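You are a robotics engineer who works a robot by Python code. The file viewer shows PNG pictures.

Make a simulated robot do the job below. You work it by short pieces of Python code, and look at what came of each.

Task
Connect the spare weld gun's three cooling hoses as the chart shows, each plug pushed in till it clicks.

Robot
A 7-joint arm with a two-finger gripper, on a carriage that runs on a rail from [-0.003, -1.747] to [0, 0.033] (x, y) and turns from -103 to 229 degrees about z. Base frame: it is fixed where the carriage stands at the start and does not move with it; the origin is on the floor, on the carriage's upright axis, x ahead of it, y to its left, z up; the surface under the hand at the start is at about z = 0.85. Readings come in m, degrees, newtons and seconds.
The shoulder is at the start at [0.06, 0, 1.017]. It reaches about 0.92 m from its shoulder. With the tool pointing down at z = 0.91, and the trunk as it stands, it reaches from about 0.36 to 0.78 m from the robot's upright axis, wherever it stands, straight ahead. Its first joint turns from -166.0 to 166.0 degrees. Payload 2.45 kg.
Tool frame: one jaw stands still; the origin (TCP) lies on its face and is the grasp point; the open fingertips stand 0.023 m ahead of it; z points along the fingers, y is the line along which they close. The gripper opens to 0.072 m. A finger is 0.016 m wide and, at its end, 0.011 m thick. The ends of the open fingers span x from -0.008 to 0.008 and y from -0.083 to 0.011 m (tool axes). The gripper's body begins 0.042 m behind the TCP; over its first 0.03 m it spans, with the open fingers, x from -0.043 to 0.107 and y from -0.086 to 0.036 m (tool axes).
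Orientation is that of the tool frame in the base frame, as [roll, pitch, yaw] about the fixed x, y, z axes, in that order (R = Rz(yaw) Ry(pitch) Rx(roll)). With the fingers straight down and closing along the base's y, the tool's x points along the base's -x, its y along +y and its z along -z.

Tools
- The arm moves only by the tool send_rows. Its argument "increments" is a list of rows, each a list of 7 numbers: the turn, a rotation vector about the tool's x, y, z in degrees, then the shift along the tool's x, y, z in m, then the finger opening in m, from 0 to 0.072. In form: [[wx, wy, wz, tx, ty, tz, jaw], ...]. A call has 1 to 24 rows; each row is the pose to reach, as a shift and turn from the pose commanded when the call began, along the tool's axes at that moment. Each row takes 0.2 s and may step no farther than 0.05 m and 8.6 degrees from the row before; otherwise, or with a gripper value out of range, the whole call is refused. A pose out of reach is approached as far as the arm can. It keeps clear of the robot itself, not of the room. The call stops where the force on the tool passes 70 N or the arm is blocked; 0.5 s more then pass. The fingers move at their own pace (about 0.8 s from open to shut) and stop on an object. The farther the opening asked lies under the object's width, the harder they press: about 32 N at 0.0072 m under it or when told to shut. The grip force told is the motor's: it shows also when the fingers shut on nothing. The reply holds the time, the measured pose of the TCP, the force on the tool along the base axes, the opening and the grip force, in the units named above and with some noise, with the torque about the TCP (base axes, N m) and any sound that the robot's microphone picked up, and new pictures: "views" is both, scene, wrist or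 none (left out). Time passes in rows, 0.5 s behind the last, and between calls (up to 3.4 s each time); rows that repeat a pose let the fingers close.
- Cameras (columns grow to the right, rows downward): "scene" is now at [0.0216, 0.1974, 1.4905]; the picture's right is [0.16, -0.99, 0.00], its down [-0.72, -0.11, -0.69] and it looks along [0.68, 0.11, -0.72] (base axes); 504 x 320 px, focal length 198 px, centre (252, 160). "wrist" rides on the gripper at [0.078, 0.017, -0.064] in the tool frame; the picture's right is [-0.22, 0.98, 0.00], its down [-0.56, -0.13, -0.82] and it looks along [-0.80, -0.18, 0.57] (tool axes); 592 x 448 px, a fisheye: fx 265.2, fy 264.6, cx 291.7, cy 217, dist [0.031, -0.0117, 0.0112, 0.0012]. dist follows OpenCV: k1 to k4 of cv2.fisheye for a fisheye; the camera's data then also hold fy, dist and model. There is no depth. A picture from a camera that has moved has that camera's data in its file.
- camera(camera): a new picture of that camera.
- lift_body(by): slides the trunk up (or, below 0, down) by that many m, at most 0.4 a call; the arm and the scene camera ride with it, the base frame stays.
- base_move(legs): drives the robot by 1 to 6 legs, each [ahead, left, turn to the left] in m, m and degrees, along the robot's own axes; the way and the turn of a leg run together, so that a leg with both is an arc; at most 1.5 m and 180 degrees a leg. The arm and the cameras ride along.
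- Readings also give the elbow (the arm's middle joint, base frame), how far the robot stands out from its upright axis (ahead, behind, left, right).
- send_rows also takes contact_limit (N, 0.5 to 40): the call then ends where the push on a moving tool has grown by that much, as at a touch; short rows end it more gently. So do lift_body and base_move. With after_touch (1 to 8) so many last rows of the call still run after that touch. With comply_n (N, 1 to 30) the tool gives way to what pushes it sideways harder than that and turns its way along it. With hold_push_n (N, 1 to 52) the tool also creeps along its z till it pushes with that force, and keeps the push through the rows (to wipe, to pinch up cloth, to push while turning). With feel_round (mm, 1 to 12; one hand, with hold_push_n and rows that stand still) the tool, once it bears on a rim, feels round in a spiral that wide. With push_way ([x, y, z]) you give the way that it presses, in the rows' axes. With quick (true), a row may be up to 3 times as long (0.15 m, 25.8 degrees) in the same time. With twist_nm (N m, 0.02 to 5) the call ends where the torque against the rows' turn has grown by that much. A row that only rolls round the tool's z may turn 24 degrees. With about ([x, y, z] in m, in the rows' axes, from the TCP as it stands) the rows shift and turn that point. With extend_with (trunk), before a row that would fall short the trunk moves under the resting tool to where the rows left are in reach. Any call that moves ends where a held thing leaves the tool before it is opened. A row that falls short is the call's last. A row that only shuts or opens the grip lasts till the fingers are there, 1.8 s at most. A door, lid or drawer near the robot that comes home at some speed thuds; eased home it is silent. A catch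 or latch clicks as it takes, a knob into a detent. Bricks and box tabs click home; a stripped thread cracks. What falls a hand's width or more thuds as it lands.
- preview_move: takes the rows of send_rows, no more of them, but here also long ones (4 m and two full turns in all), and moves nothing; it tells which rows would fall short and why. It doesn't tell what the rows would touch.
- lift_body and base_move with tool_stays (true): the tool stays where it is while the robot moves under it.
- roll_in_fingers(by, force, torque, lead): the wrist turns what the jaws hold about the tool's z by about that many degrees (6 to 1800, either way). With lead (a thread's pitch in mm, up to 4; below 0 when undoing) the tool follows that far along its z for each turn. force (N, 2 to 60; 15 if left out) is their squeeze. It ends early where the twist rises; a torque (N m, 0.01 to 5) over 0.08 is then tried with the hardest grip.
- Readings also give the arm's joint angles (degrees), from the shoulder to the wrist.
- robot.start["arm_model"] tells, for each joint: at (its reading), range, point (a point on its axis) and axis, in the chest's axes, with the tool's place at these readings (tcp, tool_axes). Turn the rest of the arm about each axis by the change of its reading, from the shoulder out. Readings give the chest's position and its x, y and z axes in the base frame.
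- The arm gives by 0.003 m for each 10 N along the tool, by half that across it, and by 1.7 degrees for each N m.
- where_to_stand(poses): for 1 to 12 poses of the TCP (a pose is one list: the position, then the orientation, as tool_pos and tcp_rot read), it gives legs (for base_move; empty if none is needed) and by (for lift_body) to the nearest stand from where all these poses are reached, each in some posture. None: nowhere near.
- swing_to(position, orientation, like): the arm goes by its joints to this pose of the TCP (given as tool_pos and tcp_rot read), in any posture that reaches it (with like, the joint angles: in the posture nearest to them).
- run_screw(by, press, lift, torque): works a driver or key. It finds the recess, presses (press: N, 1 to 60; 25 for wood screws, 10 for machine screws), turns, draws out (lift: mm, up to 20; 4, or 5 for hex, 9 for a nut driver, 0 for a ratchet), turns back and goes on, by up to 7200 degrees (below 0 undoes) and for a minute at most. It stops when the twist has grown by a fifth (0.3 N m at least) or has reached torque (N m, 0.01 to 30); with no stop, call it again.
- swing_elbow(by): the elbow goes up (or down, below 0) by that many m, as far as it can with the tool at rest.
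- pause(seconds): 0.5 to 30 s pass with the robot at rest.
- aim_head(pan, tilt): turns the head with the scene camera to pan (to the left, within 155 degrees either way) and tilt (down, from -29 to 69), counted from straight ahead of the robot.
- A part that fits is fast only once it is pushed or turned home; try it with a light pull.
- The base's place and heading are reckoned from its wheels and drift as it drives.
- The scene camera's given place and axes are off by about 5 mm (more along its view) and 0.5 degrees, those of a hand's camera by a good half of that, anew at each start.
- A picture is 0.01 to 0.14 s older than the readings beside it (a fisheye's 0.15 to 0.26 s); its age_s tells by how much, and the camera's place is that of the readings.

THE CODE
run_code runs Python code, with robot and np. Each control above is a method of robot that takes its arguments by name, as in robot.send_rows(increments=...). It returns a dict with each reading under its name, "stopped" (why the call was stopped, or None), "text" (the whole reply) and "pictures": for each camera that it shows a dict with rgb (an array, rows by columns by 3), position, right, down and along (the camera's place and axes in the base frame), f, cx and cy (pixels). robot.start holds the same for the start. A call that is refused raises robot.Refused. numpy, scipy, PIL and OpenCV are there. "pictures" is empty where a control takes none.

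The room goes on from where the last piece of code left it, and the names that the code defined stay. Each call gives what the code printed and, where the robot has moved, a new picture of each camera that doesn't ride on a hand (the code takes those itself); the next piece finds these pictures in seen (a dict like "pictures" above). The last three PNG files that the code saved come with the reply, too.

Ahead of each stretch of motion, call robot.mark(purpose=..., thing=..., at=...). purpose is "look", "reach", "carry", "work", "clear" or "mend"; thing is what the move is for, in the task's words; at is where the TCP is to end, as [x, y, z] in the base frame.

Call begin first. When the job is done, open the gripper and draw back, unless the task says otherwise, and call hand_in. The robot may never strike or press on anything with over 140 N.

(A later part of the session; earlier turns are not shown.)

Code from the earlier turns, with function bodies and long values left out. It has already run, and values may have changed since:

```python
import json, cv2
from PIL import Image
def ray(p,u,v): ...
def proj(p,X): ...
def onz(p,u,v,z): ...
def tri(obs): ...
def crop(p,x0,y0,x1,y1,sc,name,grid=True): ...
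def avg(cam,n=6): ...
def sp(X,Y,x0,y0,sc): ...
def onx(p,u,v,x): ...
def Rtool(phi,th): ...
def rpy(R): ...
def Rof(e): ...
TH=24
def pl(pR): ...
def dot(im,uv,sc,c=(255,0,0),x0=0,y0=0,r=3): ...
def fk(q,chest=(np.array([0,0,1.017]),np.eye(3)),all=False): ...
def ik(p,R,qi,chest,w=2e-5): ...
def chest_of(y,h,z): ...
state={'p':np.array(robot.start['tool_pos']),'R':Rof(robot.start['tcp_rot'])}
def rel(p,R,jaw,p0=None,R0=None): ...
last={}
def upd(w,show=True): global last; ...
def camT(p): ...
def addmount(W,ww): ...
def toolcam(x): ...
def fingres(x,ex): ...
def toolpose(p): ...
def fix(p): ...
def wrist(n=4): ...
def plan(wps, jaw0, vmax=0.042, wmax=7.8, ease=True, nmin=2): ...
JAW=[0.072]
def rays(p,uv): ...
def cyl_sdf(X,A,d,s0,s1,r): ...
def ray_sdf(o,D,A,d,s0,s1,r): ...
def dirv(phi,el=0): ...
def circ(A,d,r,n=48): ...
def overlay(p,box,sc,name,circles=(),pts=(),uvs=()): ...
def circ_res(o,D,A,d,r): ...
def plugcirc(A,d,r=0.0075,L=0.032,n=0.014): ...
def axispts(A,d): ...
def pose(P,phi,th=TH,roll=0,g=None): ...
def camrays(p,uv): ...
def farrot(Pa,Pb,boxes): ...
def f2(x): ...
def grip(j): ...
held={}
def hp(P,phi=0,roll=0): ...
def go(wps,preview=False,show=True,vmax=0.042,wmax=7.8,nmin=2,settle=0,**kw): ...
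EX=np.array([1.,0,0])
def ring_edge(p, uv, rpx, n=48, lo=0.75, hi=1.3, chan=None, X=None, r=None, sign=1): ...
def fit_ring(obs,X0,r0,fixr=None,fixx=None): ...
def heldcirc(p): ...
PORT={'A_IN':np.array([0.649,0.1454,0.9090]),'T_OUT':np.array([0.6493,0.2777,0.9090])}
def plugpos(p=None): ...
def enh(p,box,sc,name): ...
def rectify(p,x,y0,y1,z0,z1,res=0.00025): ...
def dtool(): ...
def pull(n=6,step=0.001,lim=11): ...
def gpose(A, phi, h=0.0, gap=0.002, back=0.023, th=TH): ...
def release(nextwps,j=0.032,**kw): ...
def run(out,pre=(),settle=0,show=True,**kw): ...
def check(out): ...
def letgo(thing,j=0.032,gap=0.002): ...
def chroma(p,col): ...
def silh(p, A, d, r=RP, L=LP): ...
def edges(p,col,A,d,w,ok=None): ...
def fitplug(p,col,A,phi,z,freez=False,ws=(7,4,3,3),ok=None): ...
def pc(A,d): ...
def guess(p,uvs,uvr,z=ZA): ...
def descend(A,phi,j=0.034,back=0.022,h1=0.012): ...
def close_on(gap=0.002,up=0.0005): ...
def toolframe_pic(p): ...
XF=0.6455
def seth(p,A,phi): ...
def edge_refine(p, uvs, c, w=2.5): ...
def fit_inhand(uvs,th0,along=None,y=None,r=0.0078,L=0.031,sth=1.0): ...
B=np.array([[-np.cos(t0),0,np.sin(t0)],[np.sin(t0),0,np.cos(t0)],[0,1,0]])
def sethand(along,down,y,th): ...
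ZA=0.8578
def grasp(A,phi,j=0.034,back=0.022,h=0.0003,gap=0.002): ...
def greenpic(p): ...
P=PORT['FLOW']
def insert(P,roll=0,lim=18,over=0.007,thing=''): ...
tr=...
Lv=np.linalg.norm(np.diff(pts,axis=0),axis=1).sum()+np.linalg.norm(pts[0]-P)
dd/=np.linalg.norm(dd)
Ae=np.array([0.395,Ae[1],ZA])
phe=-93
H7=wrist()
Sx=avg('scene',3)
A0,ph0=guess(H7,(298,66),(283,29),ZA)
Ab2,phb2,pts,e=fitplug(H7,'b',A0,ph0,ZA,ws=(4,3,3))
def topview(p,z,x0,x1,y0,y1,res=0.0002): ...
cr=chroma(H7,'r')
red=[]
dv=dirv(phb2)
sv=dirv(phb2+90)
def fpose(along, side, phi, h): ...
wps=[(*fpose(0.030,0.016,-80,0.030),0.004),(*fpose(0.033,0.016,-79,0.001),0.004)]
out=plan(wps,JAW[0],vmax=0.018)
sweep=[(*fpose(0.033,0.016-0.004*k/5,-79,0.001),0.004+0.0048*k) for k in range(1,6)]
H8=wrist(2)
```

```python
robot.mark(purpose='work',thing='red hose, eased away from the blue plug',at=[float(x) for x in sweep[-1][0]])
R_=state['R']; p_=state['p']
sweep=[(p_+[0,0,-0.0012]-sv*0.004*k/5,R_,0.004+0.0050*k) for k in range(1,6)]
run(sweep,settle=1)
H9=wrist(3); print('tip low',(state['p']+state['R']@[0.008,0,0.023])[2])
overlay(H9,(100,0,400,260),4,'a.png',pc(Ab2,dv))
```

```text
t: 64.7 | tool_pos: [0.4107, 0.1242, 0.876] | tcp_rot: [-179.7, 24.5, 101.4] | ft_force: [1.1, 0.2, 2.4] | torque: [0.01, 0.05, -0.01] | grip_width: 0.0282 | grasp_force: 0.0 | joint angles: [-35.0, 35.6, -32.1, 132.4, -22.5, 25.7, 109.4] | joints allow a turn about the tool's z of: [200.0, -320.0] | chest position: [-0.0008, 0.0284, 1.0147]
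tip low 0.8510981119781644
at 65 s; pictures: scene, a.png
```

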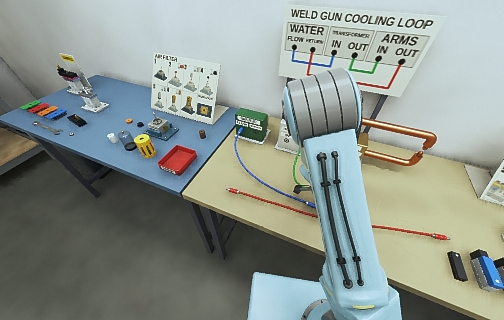

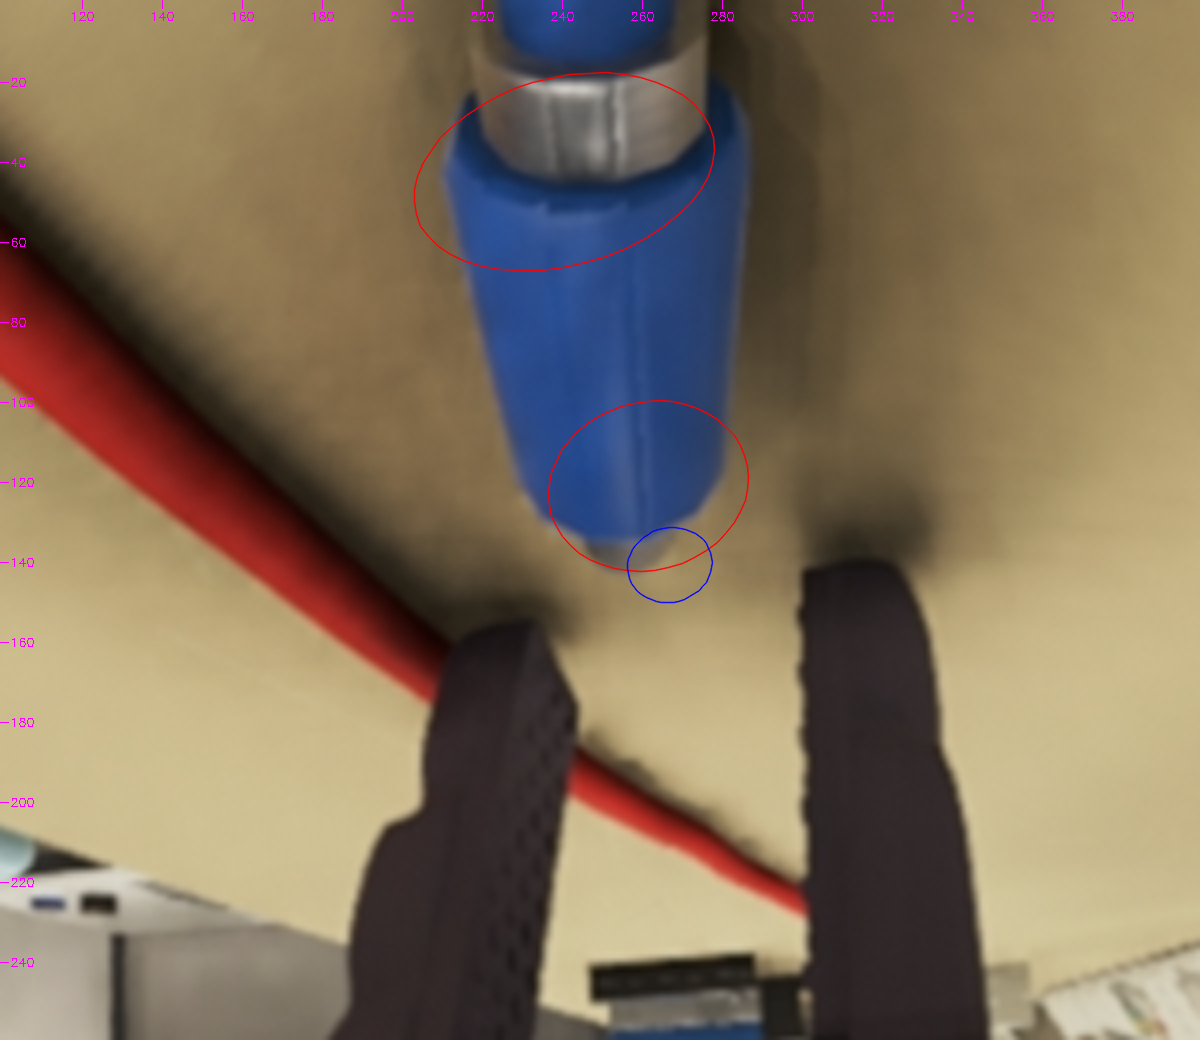

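```python
A0,ph0=guess(H9,(255,114),(249,24),ZA)
for z in (0.8578,0.859,0.860):
    A3,ph3,pts,e=fitplug(H9,'b',A0,ph0,z,ws=(7,4,3,3)); print(A3,ph3,e,len(pts))
A3,ph3,pts,e=fitplug(H9,'b',A0,ph0,0.8585,ws=(7,4,3,3))
overlay(H9,(180,0,340,170),6,'a.png',pc(A3,dirv(ph3)),uvs=pts)
cr=chroma(H9,'r')
for u in range(20,210,25):
    v=np.where(cr[0:200,u]>0.3)[0]
    if len(v)>3: X=onz(H9,u,v.mean(),0.855); w_=X-A3; print(u,X,'along %.4f side %.4f'%(w_@dirv(ph3),w_@dirv(ph3+90)))
print('moving finger inner face side',(state['p']+state['R']@[0.008,-0.0282,0.023]-A3)@dirv(ph3+90),'fixed',(state['p']+state['R']@[0.008,0,0.023]-A3)@dirv(ph3+90))
crop(H9,0,0,592,448,2,'b.png')
```

```text
[0.3972 0.1552 0.8578] -94.82760061975058 0.04836930747616208 56
[0.3974 0.1574 0.859 ] -94.65960843373931 0.07344273158141085 54
[0.3975 0.1589 0.86  ] -94.94514696706584 0.08263424813403268 53
45 [0.3578 0.1961 0.855 ] along -0.0362 side -0.0426
70 [0.3611 0.1909 0.855 ] along -0.0313 side -0.0390
95 [0.3619 0.1818 0.855 ] along -0.0223 side -0.0374
120 [0.3629 0.1712 0.855 ] along -0.0119 side -0.0356
145 [0.3641 0.1587 0.855 ] along 0.0005 side -0.0333
170 [0.366  0.1439 0.855 ] along 0.0151 side -0.0302
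195 [0.3686 0.1249 0.855 ] along 0.0338 side -0.0260
moving finger inner face side -0.01033836648016428 fixed 0.016796548623520962
at 65 s; pictures: a.png, b.png
```

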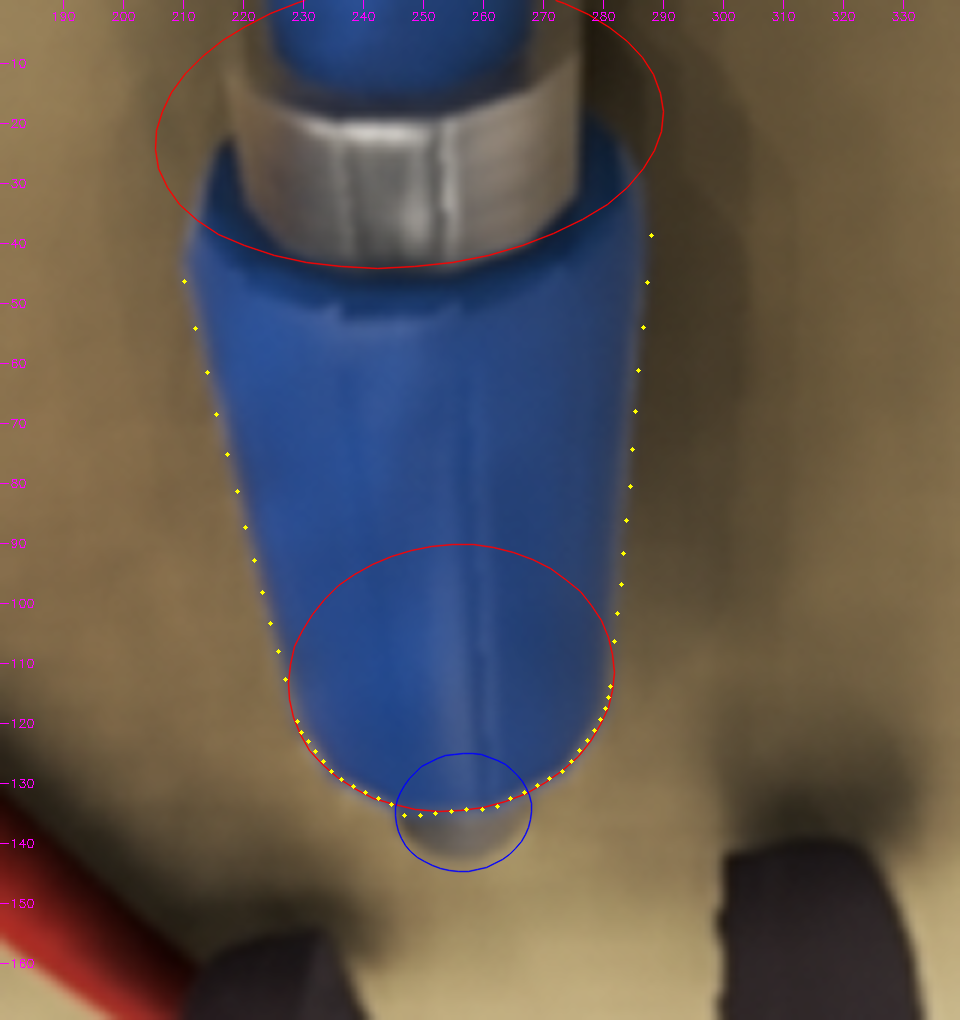

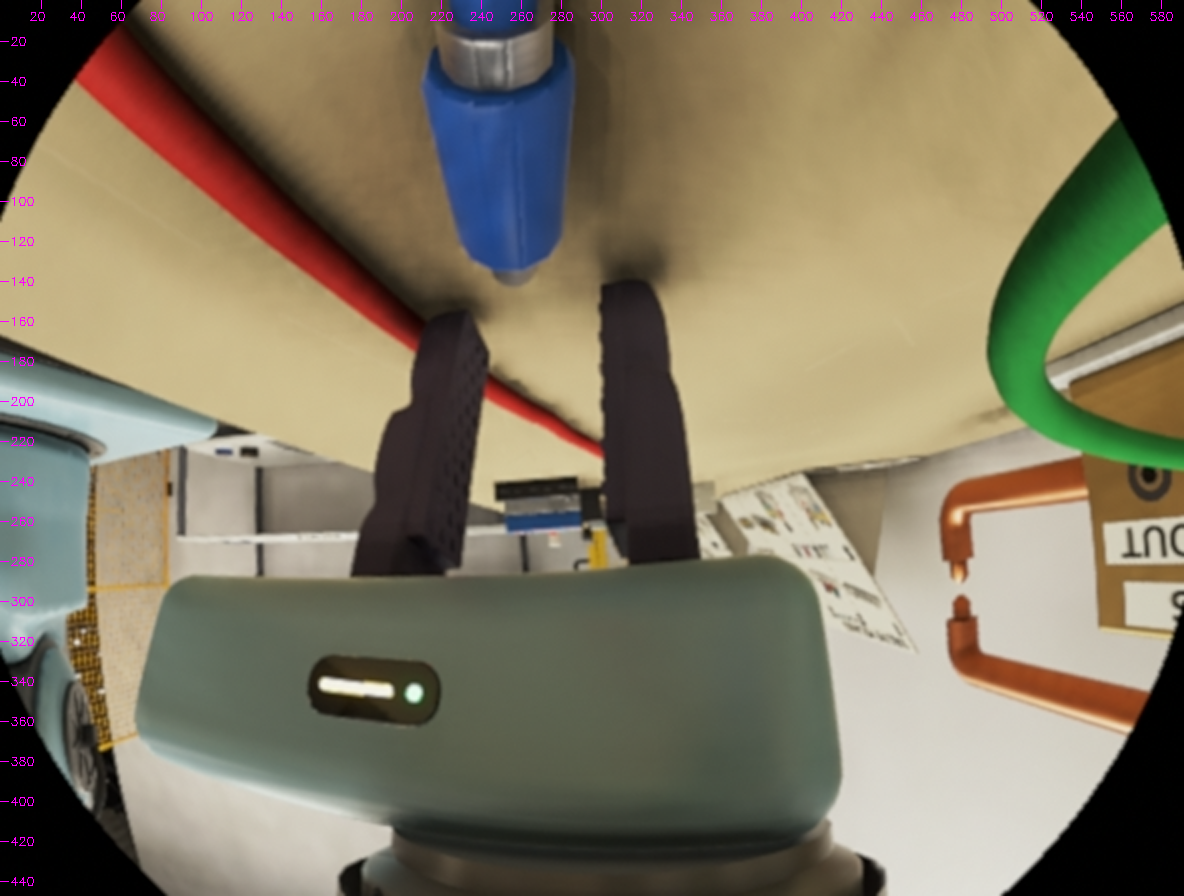

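```python
Ab2=np.array([0.3973,0.1558,0.8583]);phb2=-94.8;dv=dirv(phb2);sv=dirv(phb2+90)
robot.mark(purpose='reach',thing='blue hose, free plug',at=[float(x) for x in gpose(Ab2,phb2)[0]])
wps=[(*fpose(0.020,0.0135,-83,0.0016),0.029),(*fpose(0.0,0.0115,-89,0.0014),0.029),(*fpose(-0.022,0.0098,-94,0.0008),0.029)]
go(wps,vmax=0.013,wmax=4)
H10=wrist(2); print('tip low',(H10['tp']+H10['tR']@[0.008,0,0.023])[2],'plug',B@(H10['tR'].T@(Ab2-H10['tp'])))
overlay(H10,(200,90,350,220),7,'a.png',pc(Ab2,dv))
```

```text
t: 66.2 | tool_pos: [0.4093, 0.1871, 0.8772] | tcp_rot: [-180.0, 23.8, 86.2] | ft_force: [-0.3, 0.3, -0.2] | torque: [0.0, 0.02, 0.0] | grip_width: 0.0291 | grasp_force: 0.0 | joint angles: [-38.9, 37.7, -29.4, 124.1, -15.0, 40.6, 115.2] | joints allow a turn about the tool's z of: [190.0, -330.0] | chest position: [-0.0009, 0.0285, 1.0147]
tip low 0.8527566342522365 plug [ 0.0313  0.0186 -0.0094]
at 66 s; pictures: scene, a.png
```

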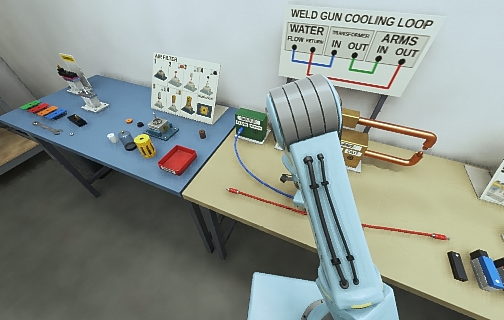

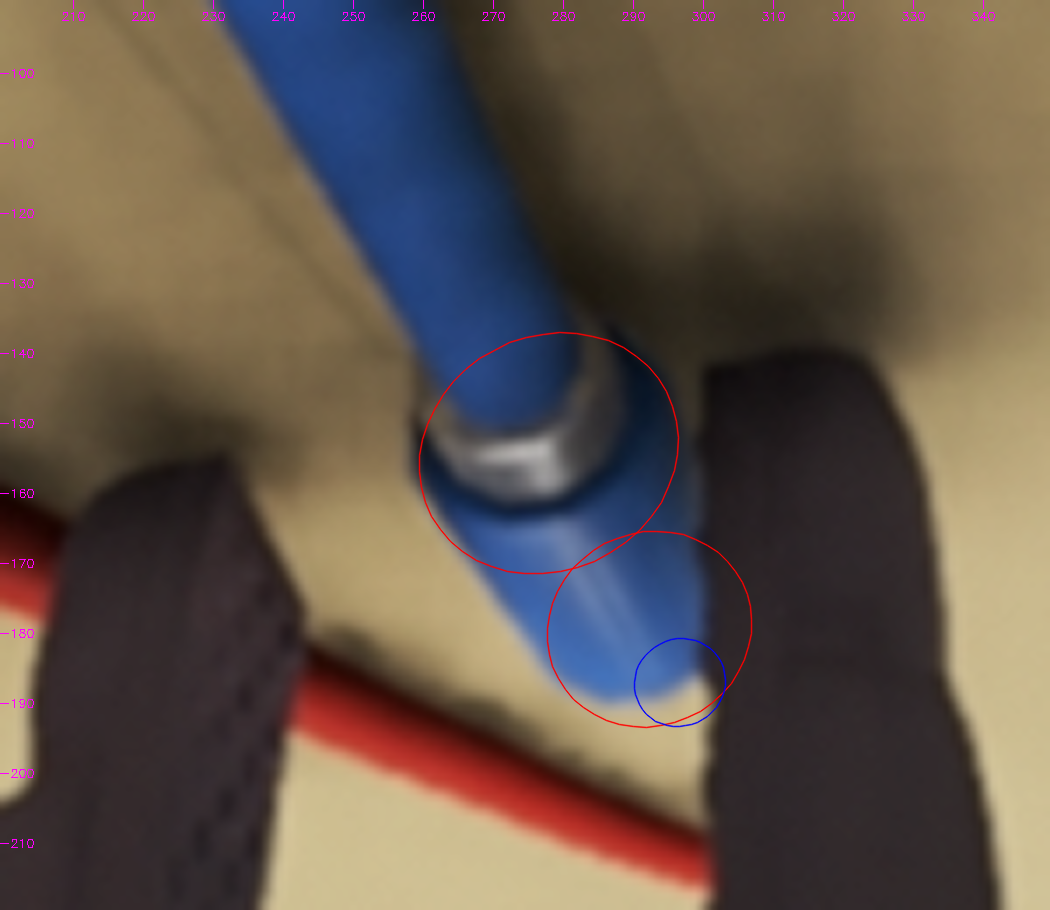

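```python
s_=[float(x) for x in state['R'].T@np.array([0,0,-0.0015])]
upd(robot.send_rows(increments=[[0,0,0,*s_,0.024],[0,0,0,*s_,0.0]])); JAW[0]=0.0
H11=wrist(); seth(H11,Ab2,phb2); print(B@held['A'],'tip low',(H11['tp']+H11['tR']@[0.008,0,0.023])[2])
overlay(H11,(230,120,330,215),9,'a.png',heldcirc(H11))
```

```text
t: 66.9 | tool_pos: [0.4092, 0.1859, 0.8755] | tcp_rot: [-180.0, 23.8, 86.3] | ft_force: [-0.1, 0.4, 1.3] | torque: [0.0, -0.01, 0.01] | grip_width: 0.0142 | grasp_force: 31.6 | joint angles: [-38.8, 38.0, -29.2, 124.2, -14.9, 40.3, 115.2] | joints allow a turn about the tool's z of: [190.0, -330.0] | chest position: [-0.0009, 0.0284, 1.0147]
{'A': array([-0.0218, -0.0075,  0.0279]), 'th': np.float64(23.746199445251634)}
[ 0.0312  0.0166 -0.0075] tip low 0.8507484031823043
at 67 s; pictures: scene, a.png
```

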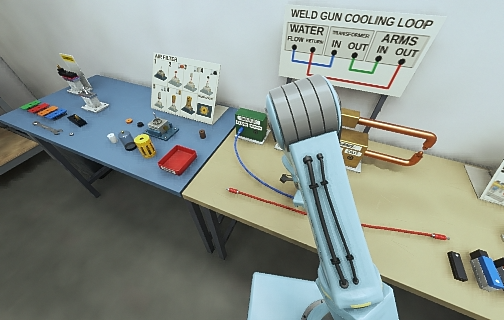

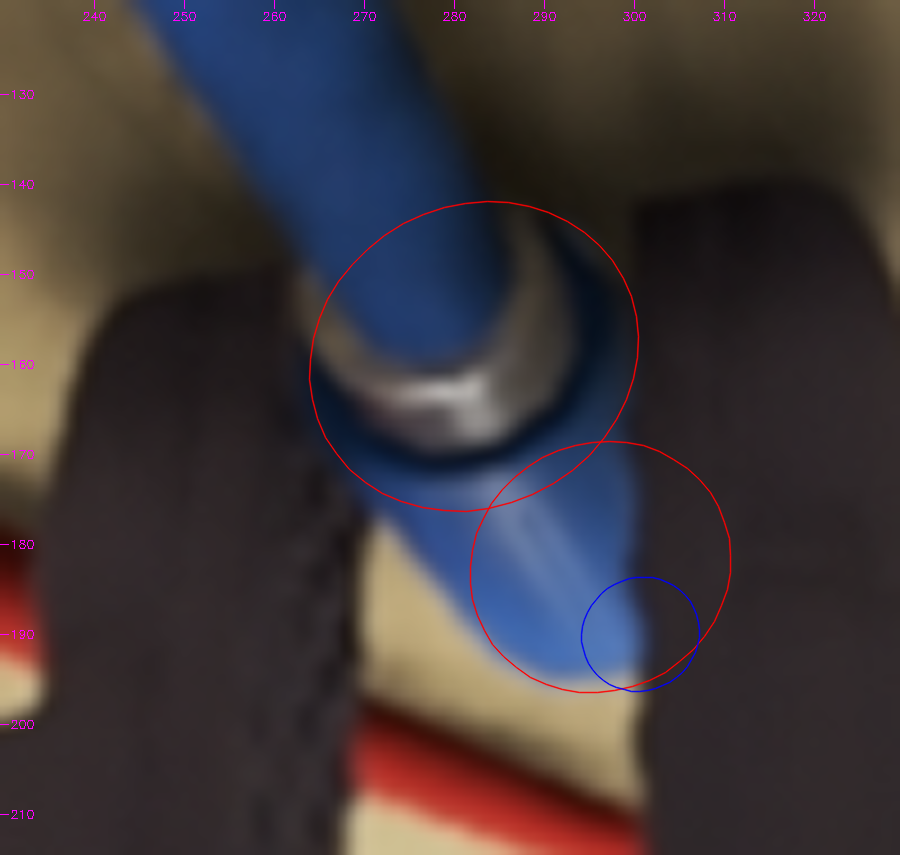

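```python
sethand(0.0305,0.0171,-0.0079,23.8)
P=PORT['T_IN']=np.array([XF,0.3449,0.9106])
wps=[(*hp([0.398,0.165,0.895],-92),0),(*hp([0.445,0.225,0.938],-64),0),(*hp([0.535,0.315,0.94],-26),0),(*hp([0.592,0.343,0.917],-4),0),(*hp(P+[-0.034,0,0]),0)]
out=plan(wps,0.0,vmax=0.035); check(out)
robot.mark(purpose='carry',thing='blue hose plug to TRANSFORMER IN',at=[float(x) for x in hp(P)[0]])
run(out,settle=2)
T1=wrist(); A_,d_,tip=plugpos(); print(A_-P,d_)
crop(T1,0,0,592,448,2,'a.png')
eO=ring_edge(T1,None,None,n=96,X=P,r=0.0117,lo=0.75,hi=1.25); eO=eO[(eO[:,0]<298)&(eO[:,1]>198)]; print('T_IN',fit_ring([(T1,eO)],P,0.012,fixx=XF,fixr=0.01168))
p4=edge_refine(T1,[(275,181),(279,186),(283,190.5),(288,194),(293,195.5),(298,195)],[(-1,1)]*3+[(-.5,1),(0,1),(.2,1)])
print(fit_inhand(p4,23.8,along=(0.0305,0.001),r=0.0076,sth=0.5))
overlay(T1,(230,120,350,240),9,'b.png',heldcirc(T1)+[(P,EX,0.0117,(0,255,255))],uvs=np.vstack([eO,p4]))
```

```text
14 every row is in reach
[0.407 0.19  0.897] [-40.  35. -30. 124. -17.  44. 114.] 0.0
[0.438 0.255 0.955] [-44.  30. -27. 116. -28.  49.  98.] 0.0
[0.497 0.326 0.957] [-38.  34. -18. 105. -33.  43.  77.] 0.0
[0.567 0.353 0.933] [-24.  39.  -5.  97. -34.  32.  52.] 0.0
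[0.581 0.353 0.928] [-21.  40.  -3.  95. -34.  31.  48.] 0.0
t: 70.3 | tool_pos: [0.5821, 0.3511, 0.9273] | tcp_rot: [179.9, 23.8, -180.0] | ft_force: [-0.6, -0.3, 0.5] | mean force: [0.64, 0.03, -0.62] | torque: [0.02, -0.04, 0.0] | grip_width: 0.0142 | grasp_force: 32.3 | joint angles: [-21.9, 40.4, -3.9, 95.7, -32.4, 30.2, 47.2] | joints allow a turn about the tool's z of: [210.0, -240.0] | chest position: [-0.0007, 0.0284, 1.0147]
[-0.0329 -0.0018  0.    ] [ 1.     -0.0013  0.0002]
T_IN (array([0.6455, 0.3445, 0.9114, 0.0117]), np.float64(0.027945677840869945))
(array([ 0.0305,  0.017 , -0.0077, 23.7292]), array([-0.021 , -0.0077,  0.028 ]), array([-0.4,  0. ,  0.1, -0.2,  1.1, -0.9, -0.1,  0. ]))
at 70 s; pictures: scene, a.png, b.png
```

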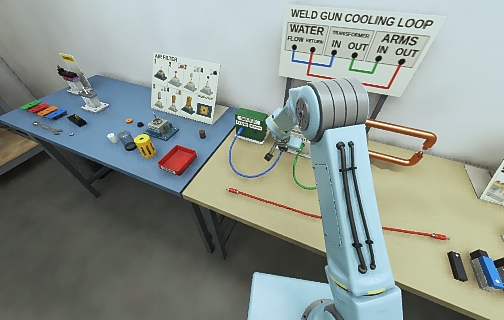

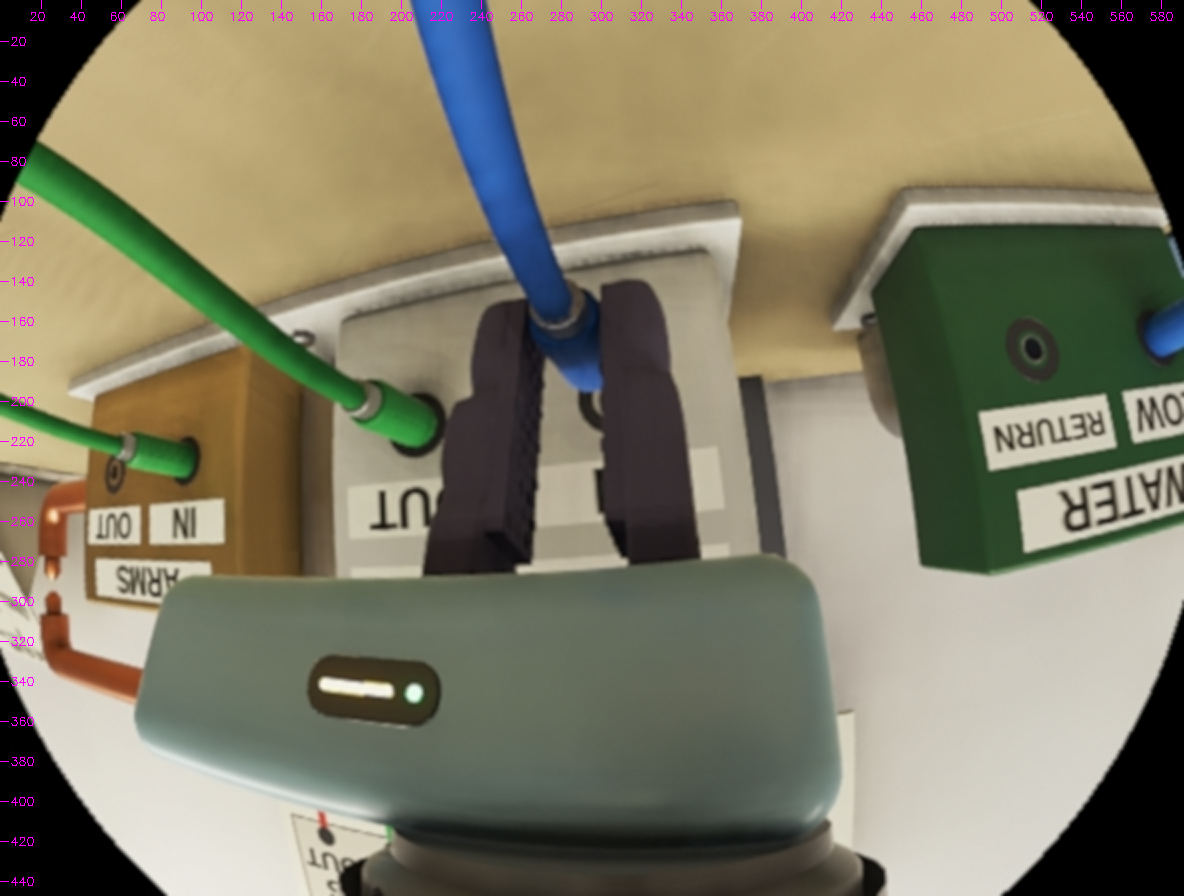

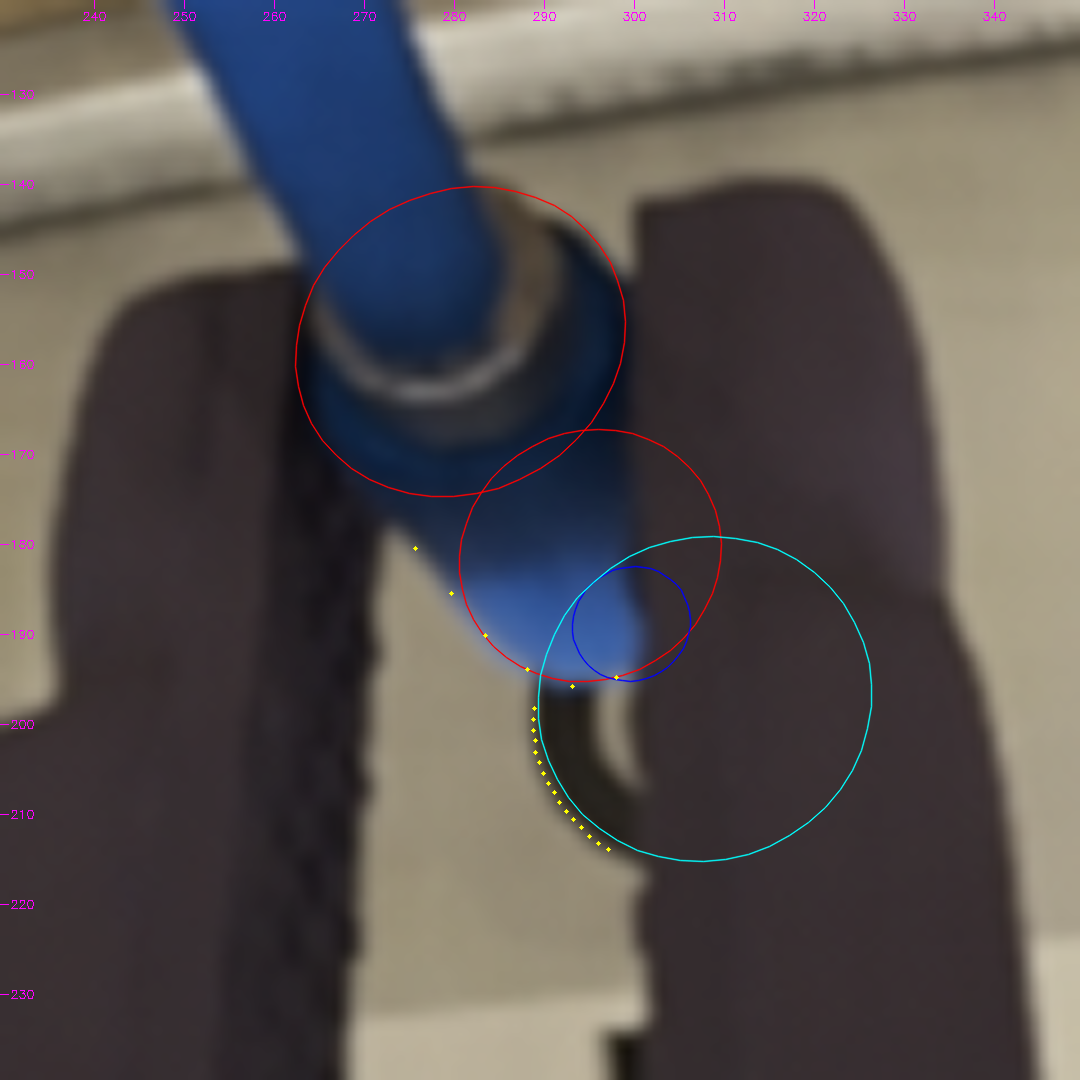

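```python
sethand(0.0305,0.0173,-0.0079,23.8)
P=PORT['T_IN']=np.array([XF,0.3445,0.9112])
w=insert(P,0,thing='blue hose plug into TRANSFORMER IN')
T2=wrist(); A_,d_,tip=plugpos(); print('shoulder-port',A_-P,d_)
overlay(T2,(230,120,350,240),7,'a.png',heldcirc(T2)+[(P,EX,0.0117,(0,255,255))])
if 'snap' in w['text'] and abs((A_-P)[0])<0.004:
    w=pull(); T3=wrist(); print('moved',T3['tp']-T2['tp'],'seated',B@(T3['tR'].T@(P-T3['tp'])))
Sx=avg('scene',3);crop(Sx,200,110,460,260,5,'b.png')
```

```text
t: 73.8 | tool_pos: [0.6133, 0.3531, 0.9302] | tcp_rot: [179.6, 23.4, 179.9] | ft_force: [-3.2, -0.7, 0.1] | torque: [-0.01, 0.04, -0.02] | grip_width: 0.0142 | grasp_force: 31.5 | joint angles: [-18.4, 43.5, -1.5, 88.4, -31.5, 34.7, 41.5] | joints allow a turn about the tool's z of: [210.0, -230.0] | chest position: [-0.001, 0.0285, 1.0147] | heard: snap | stopped in row 13: the force on the tool changed by as much as was asked; the commanded pose now lies on the row's line, as far along as the tool got
STOPPED stopped in row 13: the force on the tool changed by as much as was asked; the commanded pose now lies on the row's line, as far along as the tool got
shoulder-port [-0.0003  0.0014  0.0006] [ 1.     -0.0022 -0.0076]
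t: 75.7 | tool_pos: [0.6133, 0.3531, 0.9291] | tcp_rot: [-180.0, 24.3, -179.3] | ft_force: [2.9, 1.6, -0.7] | torque: [0.01, -0.03, 0.06] | grip_width: 0.0142 | grasp_force: 31.6 | joint angles: [-19.1, 43.3, -2.3, 89.2, -32.1, 33.3, 42.4] | joints allow a turn about the tool's z of: [210.0, -230.0] | chest position: [-0.0005, 0.0285, 1.0147] | stopped in row 6: the force on the tool changed by as much as was asked; the commanded pose now lies on the row's line, as far along as the tool got
moved [-0.0026 -0.0015 -0.0008] seated [ 0.0331  0.0176 -0.0081]
at 76 s; pictures: scene, a.png, b.png
```

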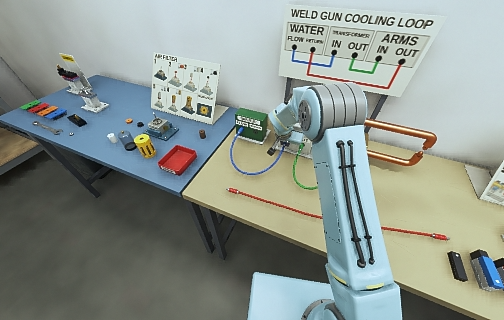

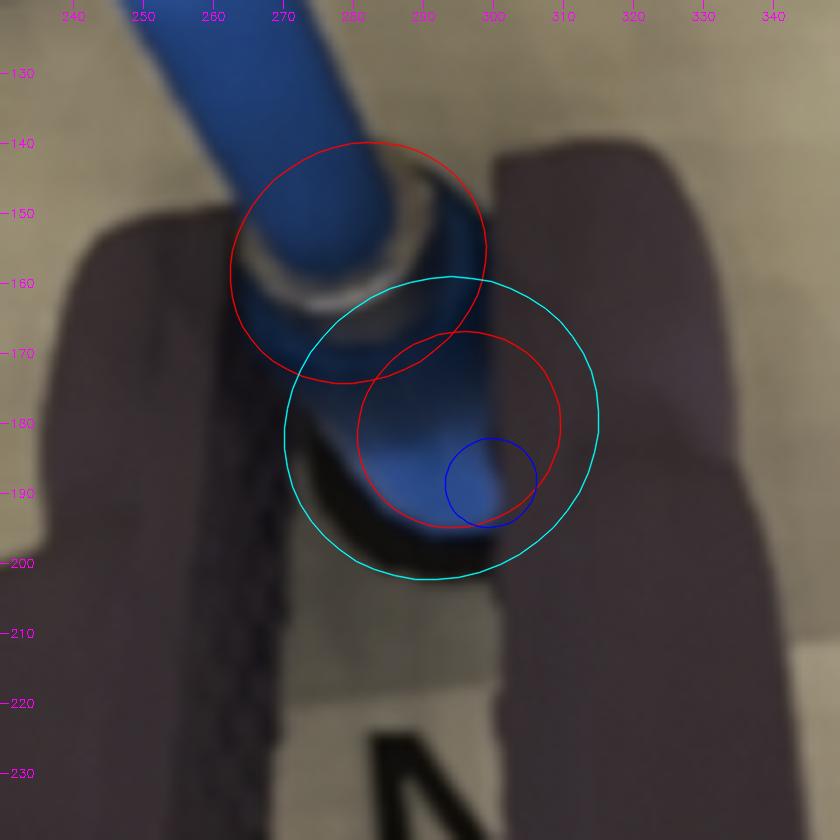

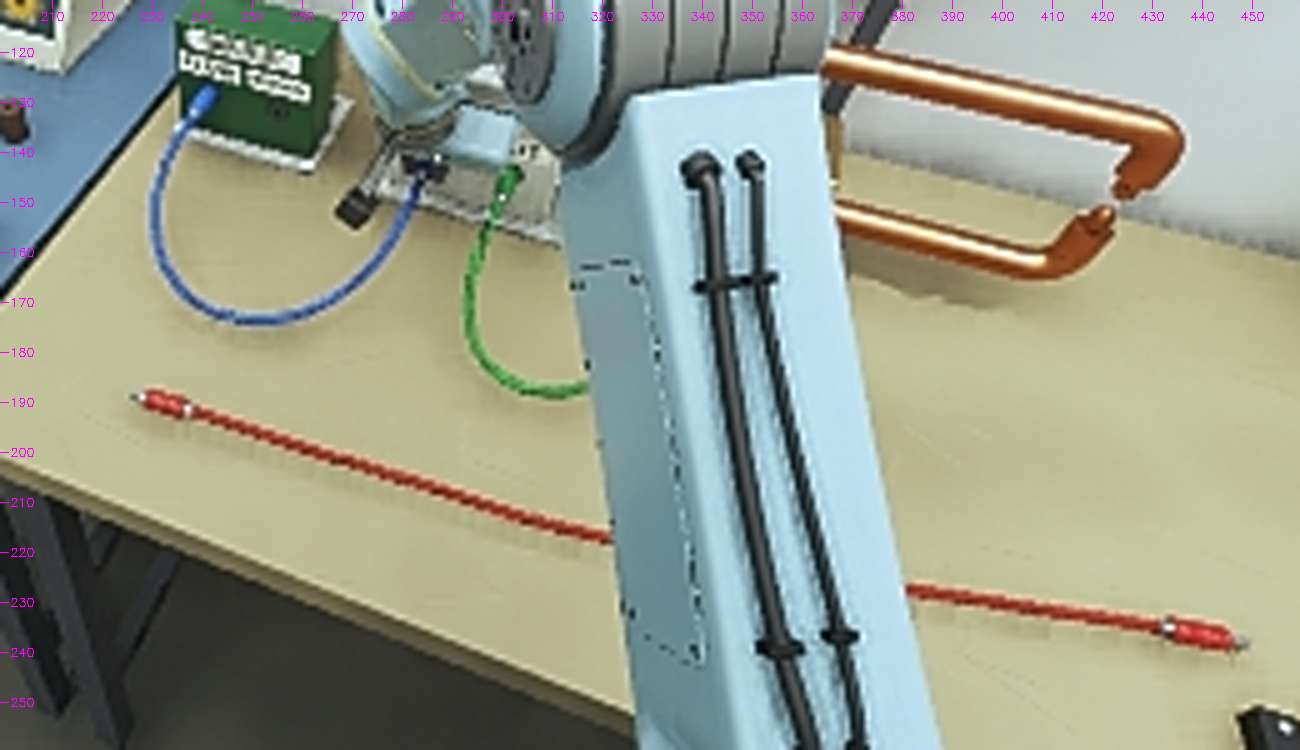

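```python
a=onz(Sx,*sp(131,396,200,110,5),0.857);b=onz(Sx,*sp(189,410,200,110,5),0.857);c=onz(Sx,*sp(260,435,200,110,5),0.856);print(a,b,c)
Ar=a+(b-a)*0.28+[0.001,-0.012,0];Ar[2]=ZA; phr=np.degrees(np.arctan2(*(a-c)[[1,0]])); print(Ar,phr)
letgo('blue hose plug in TRANSFORMER IN',j=0.030)
robot.mark(purpose='reach',thing='red hose, left plug',at=[float(x) for x in gpose(Ar,phr)[0]])
wps=[(*pose([0.54,0.37,0.98],25),0.032),(*pose([0.41,0.435,0.955],72),0.033),(*gpose(Ar,phr,0.05,back=0.022),0.034)]
out=plan(wps,JAW[0]); check(out)
run(out,settle=2)
H12=wrist()
Ar,phr,pts,e=fitplug(H12,'r',Ar,phr,ZA,ws=(10,6,3,3)); print(Ar,phr,len(pts),e)
crop(H12,0,0,592,448,2,'a.png'); overlay(H12,(220,0,380,170),6,'b.png',pc(Ar,dirv(phr)),uvs=pts)
```

```text
[0.3379 0.5004 0.857 ] [0.3445 0.4535 0.857 ] [0.3465 0.3949 0.856 ]
[0.3407 0.4753 0.8578] 94.70029650064102
t: 77.2 | tool_pos: [0.5944, 0.3559, 0.9708] | tcp_rot: [-179.7, 23.8, -179.7] | ft_force: [0.0, -0.3, -0.7] | torque: [0.01, 0.01, 0.02] | grip_width: 0.0305 | grasp_force: 0.1 | joint angles: [-20.3, 38.3, -2.1, 90.6, -32.1, 38.4, 40.5] | joints allow a turn about the tool's z of: [220.0, -230.0] | chest position: [-0.0007, 0.0285, 1.0147]
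13 every row is in reach
[0.582 0.357 0.977] [-19.  36.  -0.  93. -32.  36.  38.] 0.0
[0.497 0.387 0.996] [-10.  29.  18. 106. -30.  28.  14.] 0.0
[0.409 0.427 0.975] [ -1.  30.  37. 113. -31.  24.  -8.] 0.0
[0.334 0.445 0.925] [ -1.  37.  44. 120. -37.  19. -20.] 0.0
t: 80.2 | tool_pos: [0.3356, 0.4481, 0.9257] | tcp_rot: [179.7, 24.0, -85.9] | ft_force: [-0.2, -0.2, 0.3] | mean force: [-0.17, -0.08, -0.01] | torque: [0.01, 0.03, 0.0] | grip_width: 0.0331 | grasp_force: 0.0 | joint angles: [-1.8, 36.9, 43.5, 119.2, -33.9, 18.5, -21.7] | joints allow a turn about the tool's z of: [300.0, -180.0] | chest position: [-0.0009, 0.0284, 1.0147]
[0.3415 0.4752 0.8578] 94.4992802139571 58 0.10490710769263563
at 80 s; pictures: scene, a.png, b.png
```

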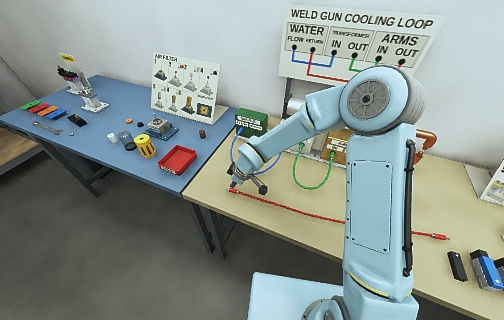

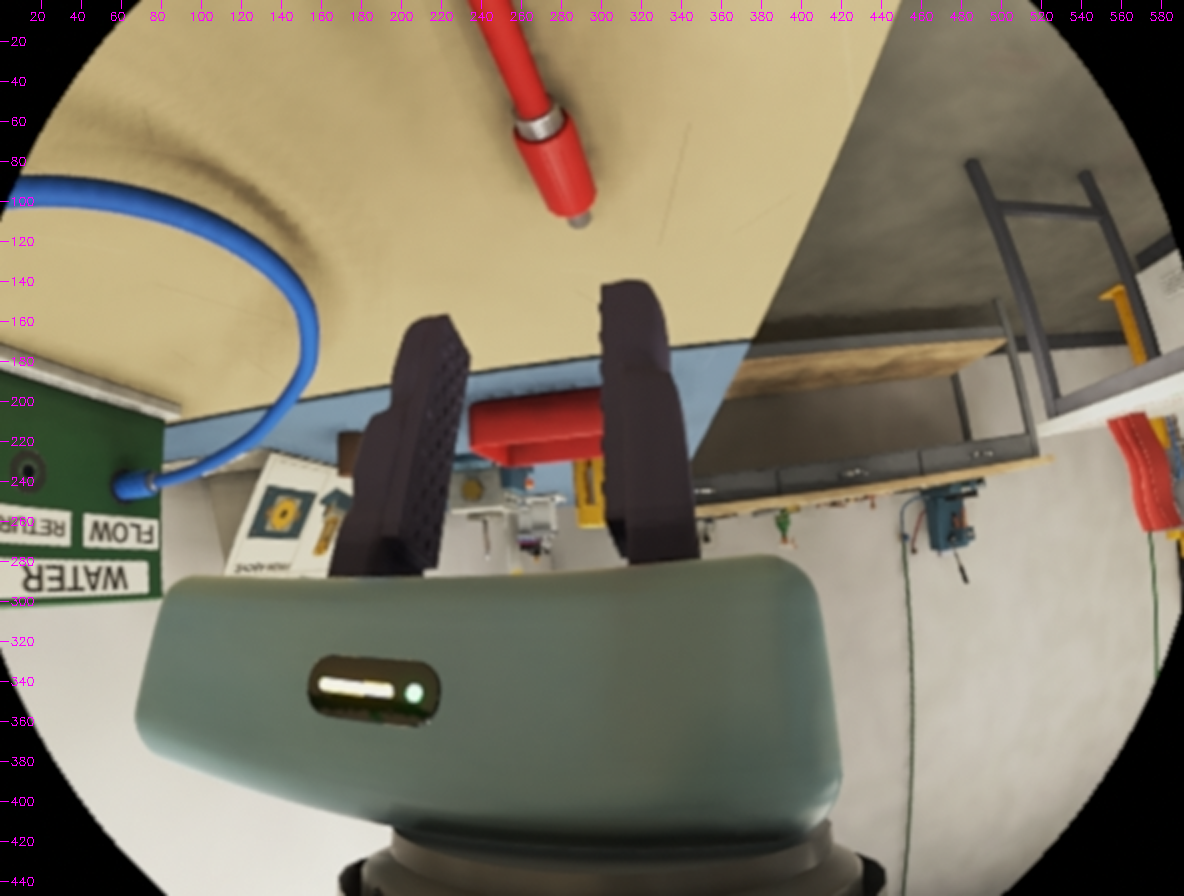

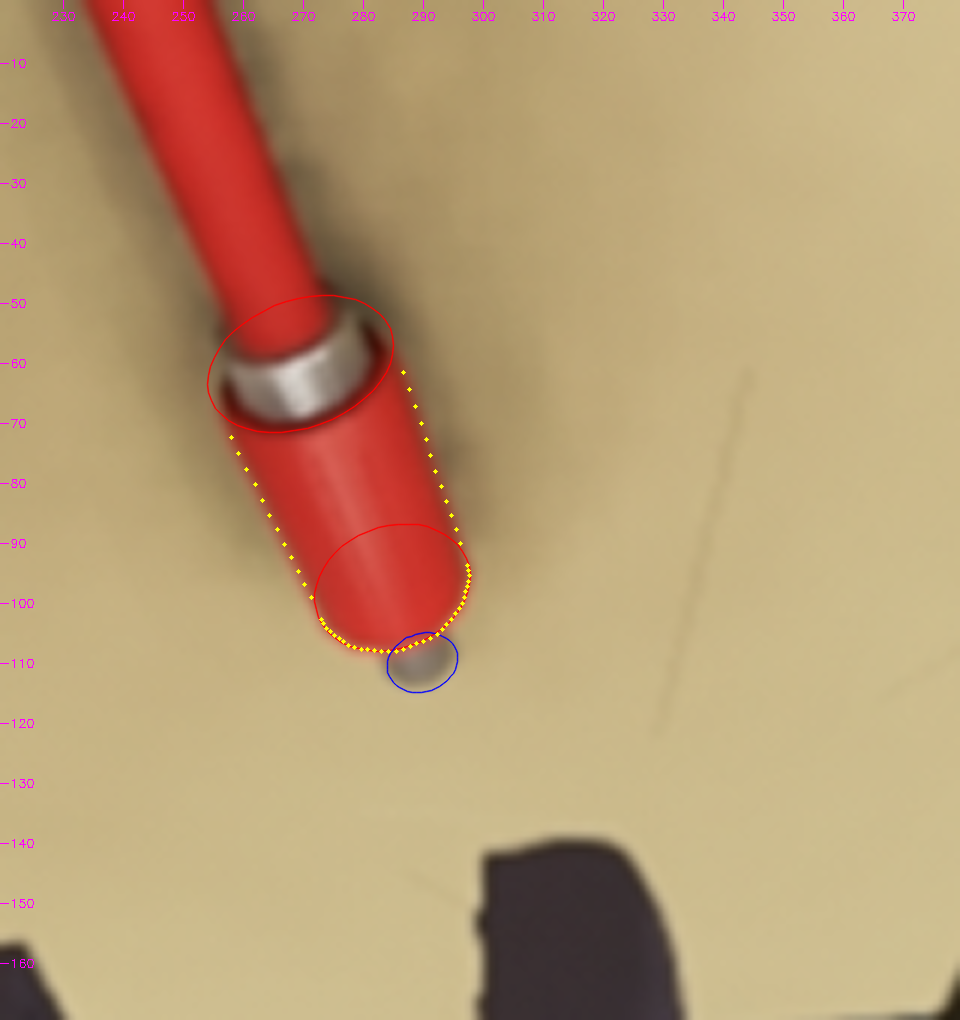

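```python
check(plan([(*gpose(Ar,phr,0.022,0.002,0.022),0.034),(*gpose(Ar,phr,0.0,0.002,0.022),0.034)],0.034,vmax=0.013))
H13=grasp(Ar,phr,h=0.0)
overlay(H13,(210,100,350,220),7,'a.png',pc(Ar,dirv(phr)))
yt=(H13['tR'].T@(Ar-H13['tp']))[1]
if -0.014<yt<-0.0072 and abs(last['ft_force'][2])<5:
    grip(0.0)
    H14=wrist(); seth(H14,Ar,phr); print(B@held['A']); overlay(H14,(230,120,330,215),9,'b.png',heldcirc(H14))
```

```text
5 every row is in reach
[0.335 0.446 0.919] [ -2.  37.  42. 119. -34.  17. -21.] 0.0
[0.334 0.445 0.875] [ -8.  41.  35. 121. -35.   9. -18.] 0.0
t: 81.5 | tool_pos: [0.3343, 0.4468, 0.8756] | tcp_rot: [179.7, 24.1, -85.5] | ft_force: [-0.3, 0.3, 0.9] | torque: [0.02, 0.0, 0.04] | grip_width: 0.0331 | grasp_force: 0.0 | joint angles: [-7.8, 41.1, 34.9, 120.5, -35.2, 9.5, -17.9] | joints allow a turn about the tool's z of: [300.0, -190.0] | chest position: [-0.0008, 0.0284, 1.0147]
open: tip low 0.8500426186006783 plug in tool (along,down,y) [ 0.0274  0.0164 -0.0097]
t: 82.5 | tool_pos: [0.3343, 0.4466, 0.8756] | tcp_rot: [179.8, 24.1, -85.5] | ft_force: [0.0, 0.0, 0.0] | mean force: [0.06, 0.27, 0.56] | torque: [0.03, 0.0, 0.03] | grip_width: 0.0145 | grasp_force: 31.7 | joint angles: [-7.9, 41.1, 34.8, 120.6, -35.2, 9.5, -17.8] | joints allow a turn about the tool's z of: [300.0, -190.0] | chest position: [-0.0008, 0.0284, 1.0147]
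{'A': array([-0.0185, -0.0075,  0.0262]), 'th': np.float64(23.9787314468838)}
[ 0.0276  0.0164 -0.0075]
at 83 s; pictures: scene, a.png, b.png
```

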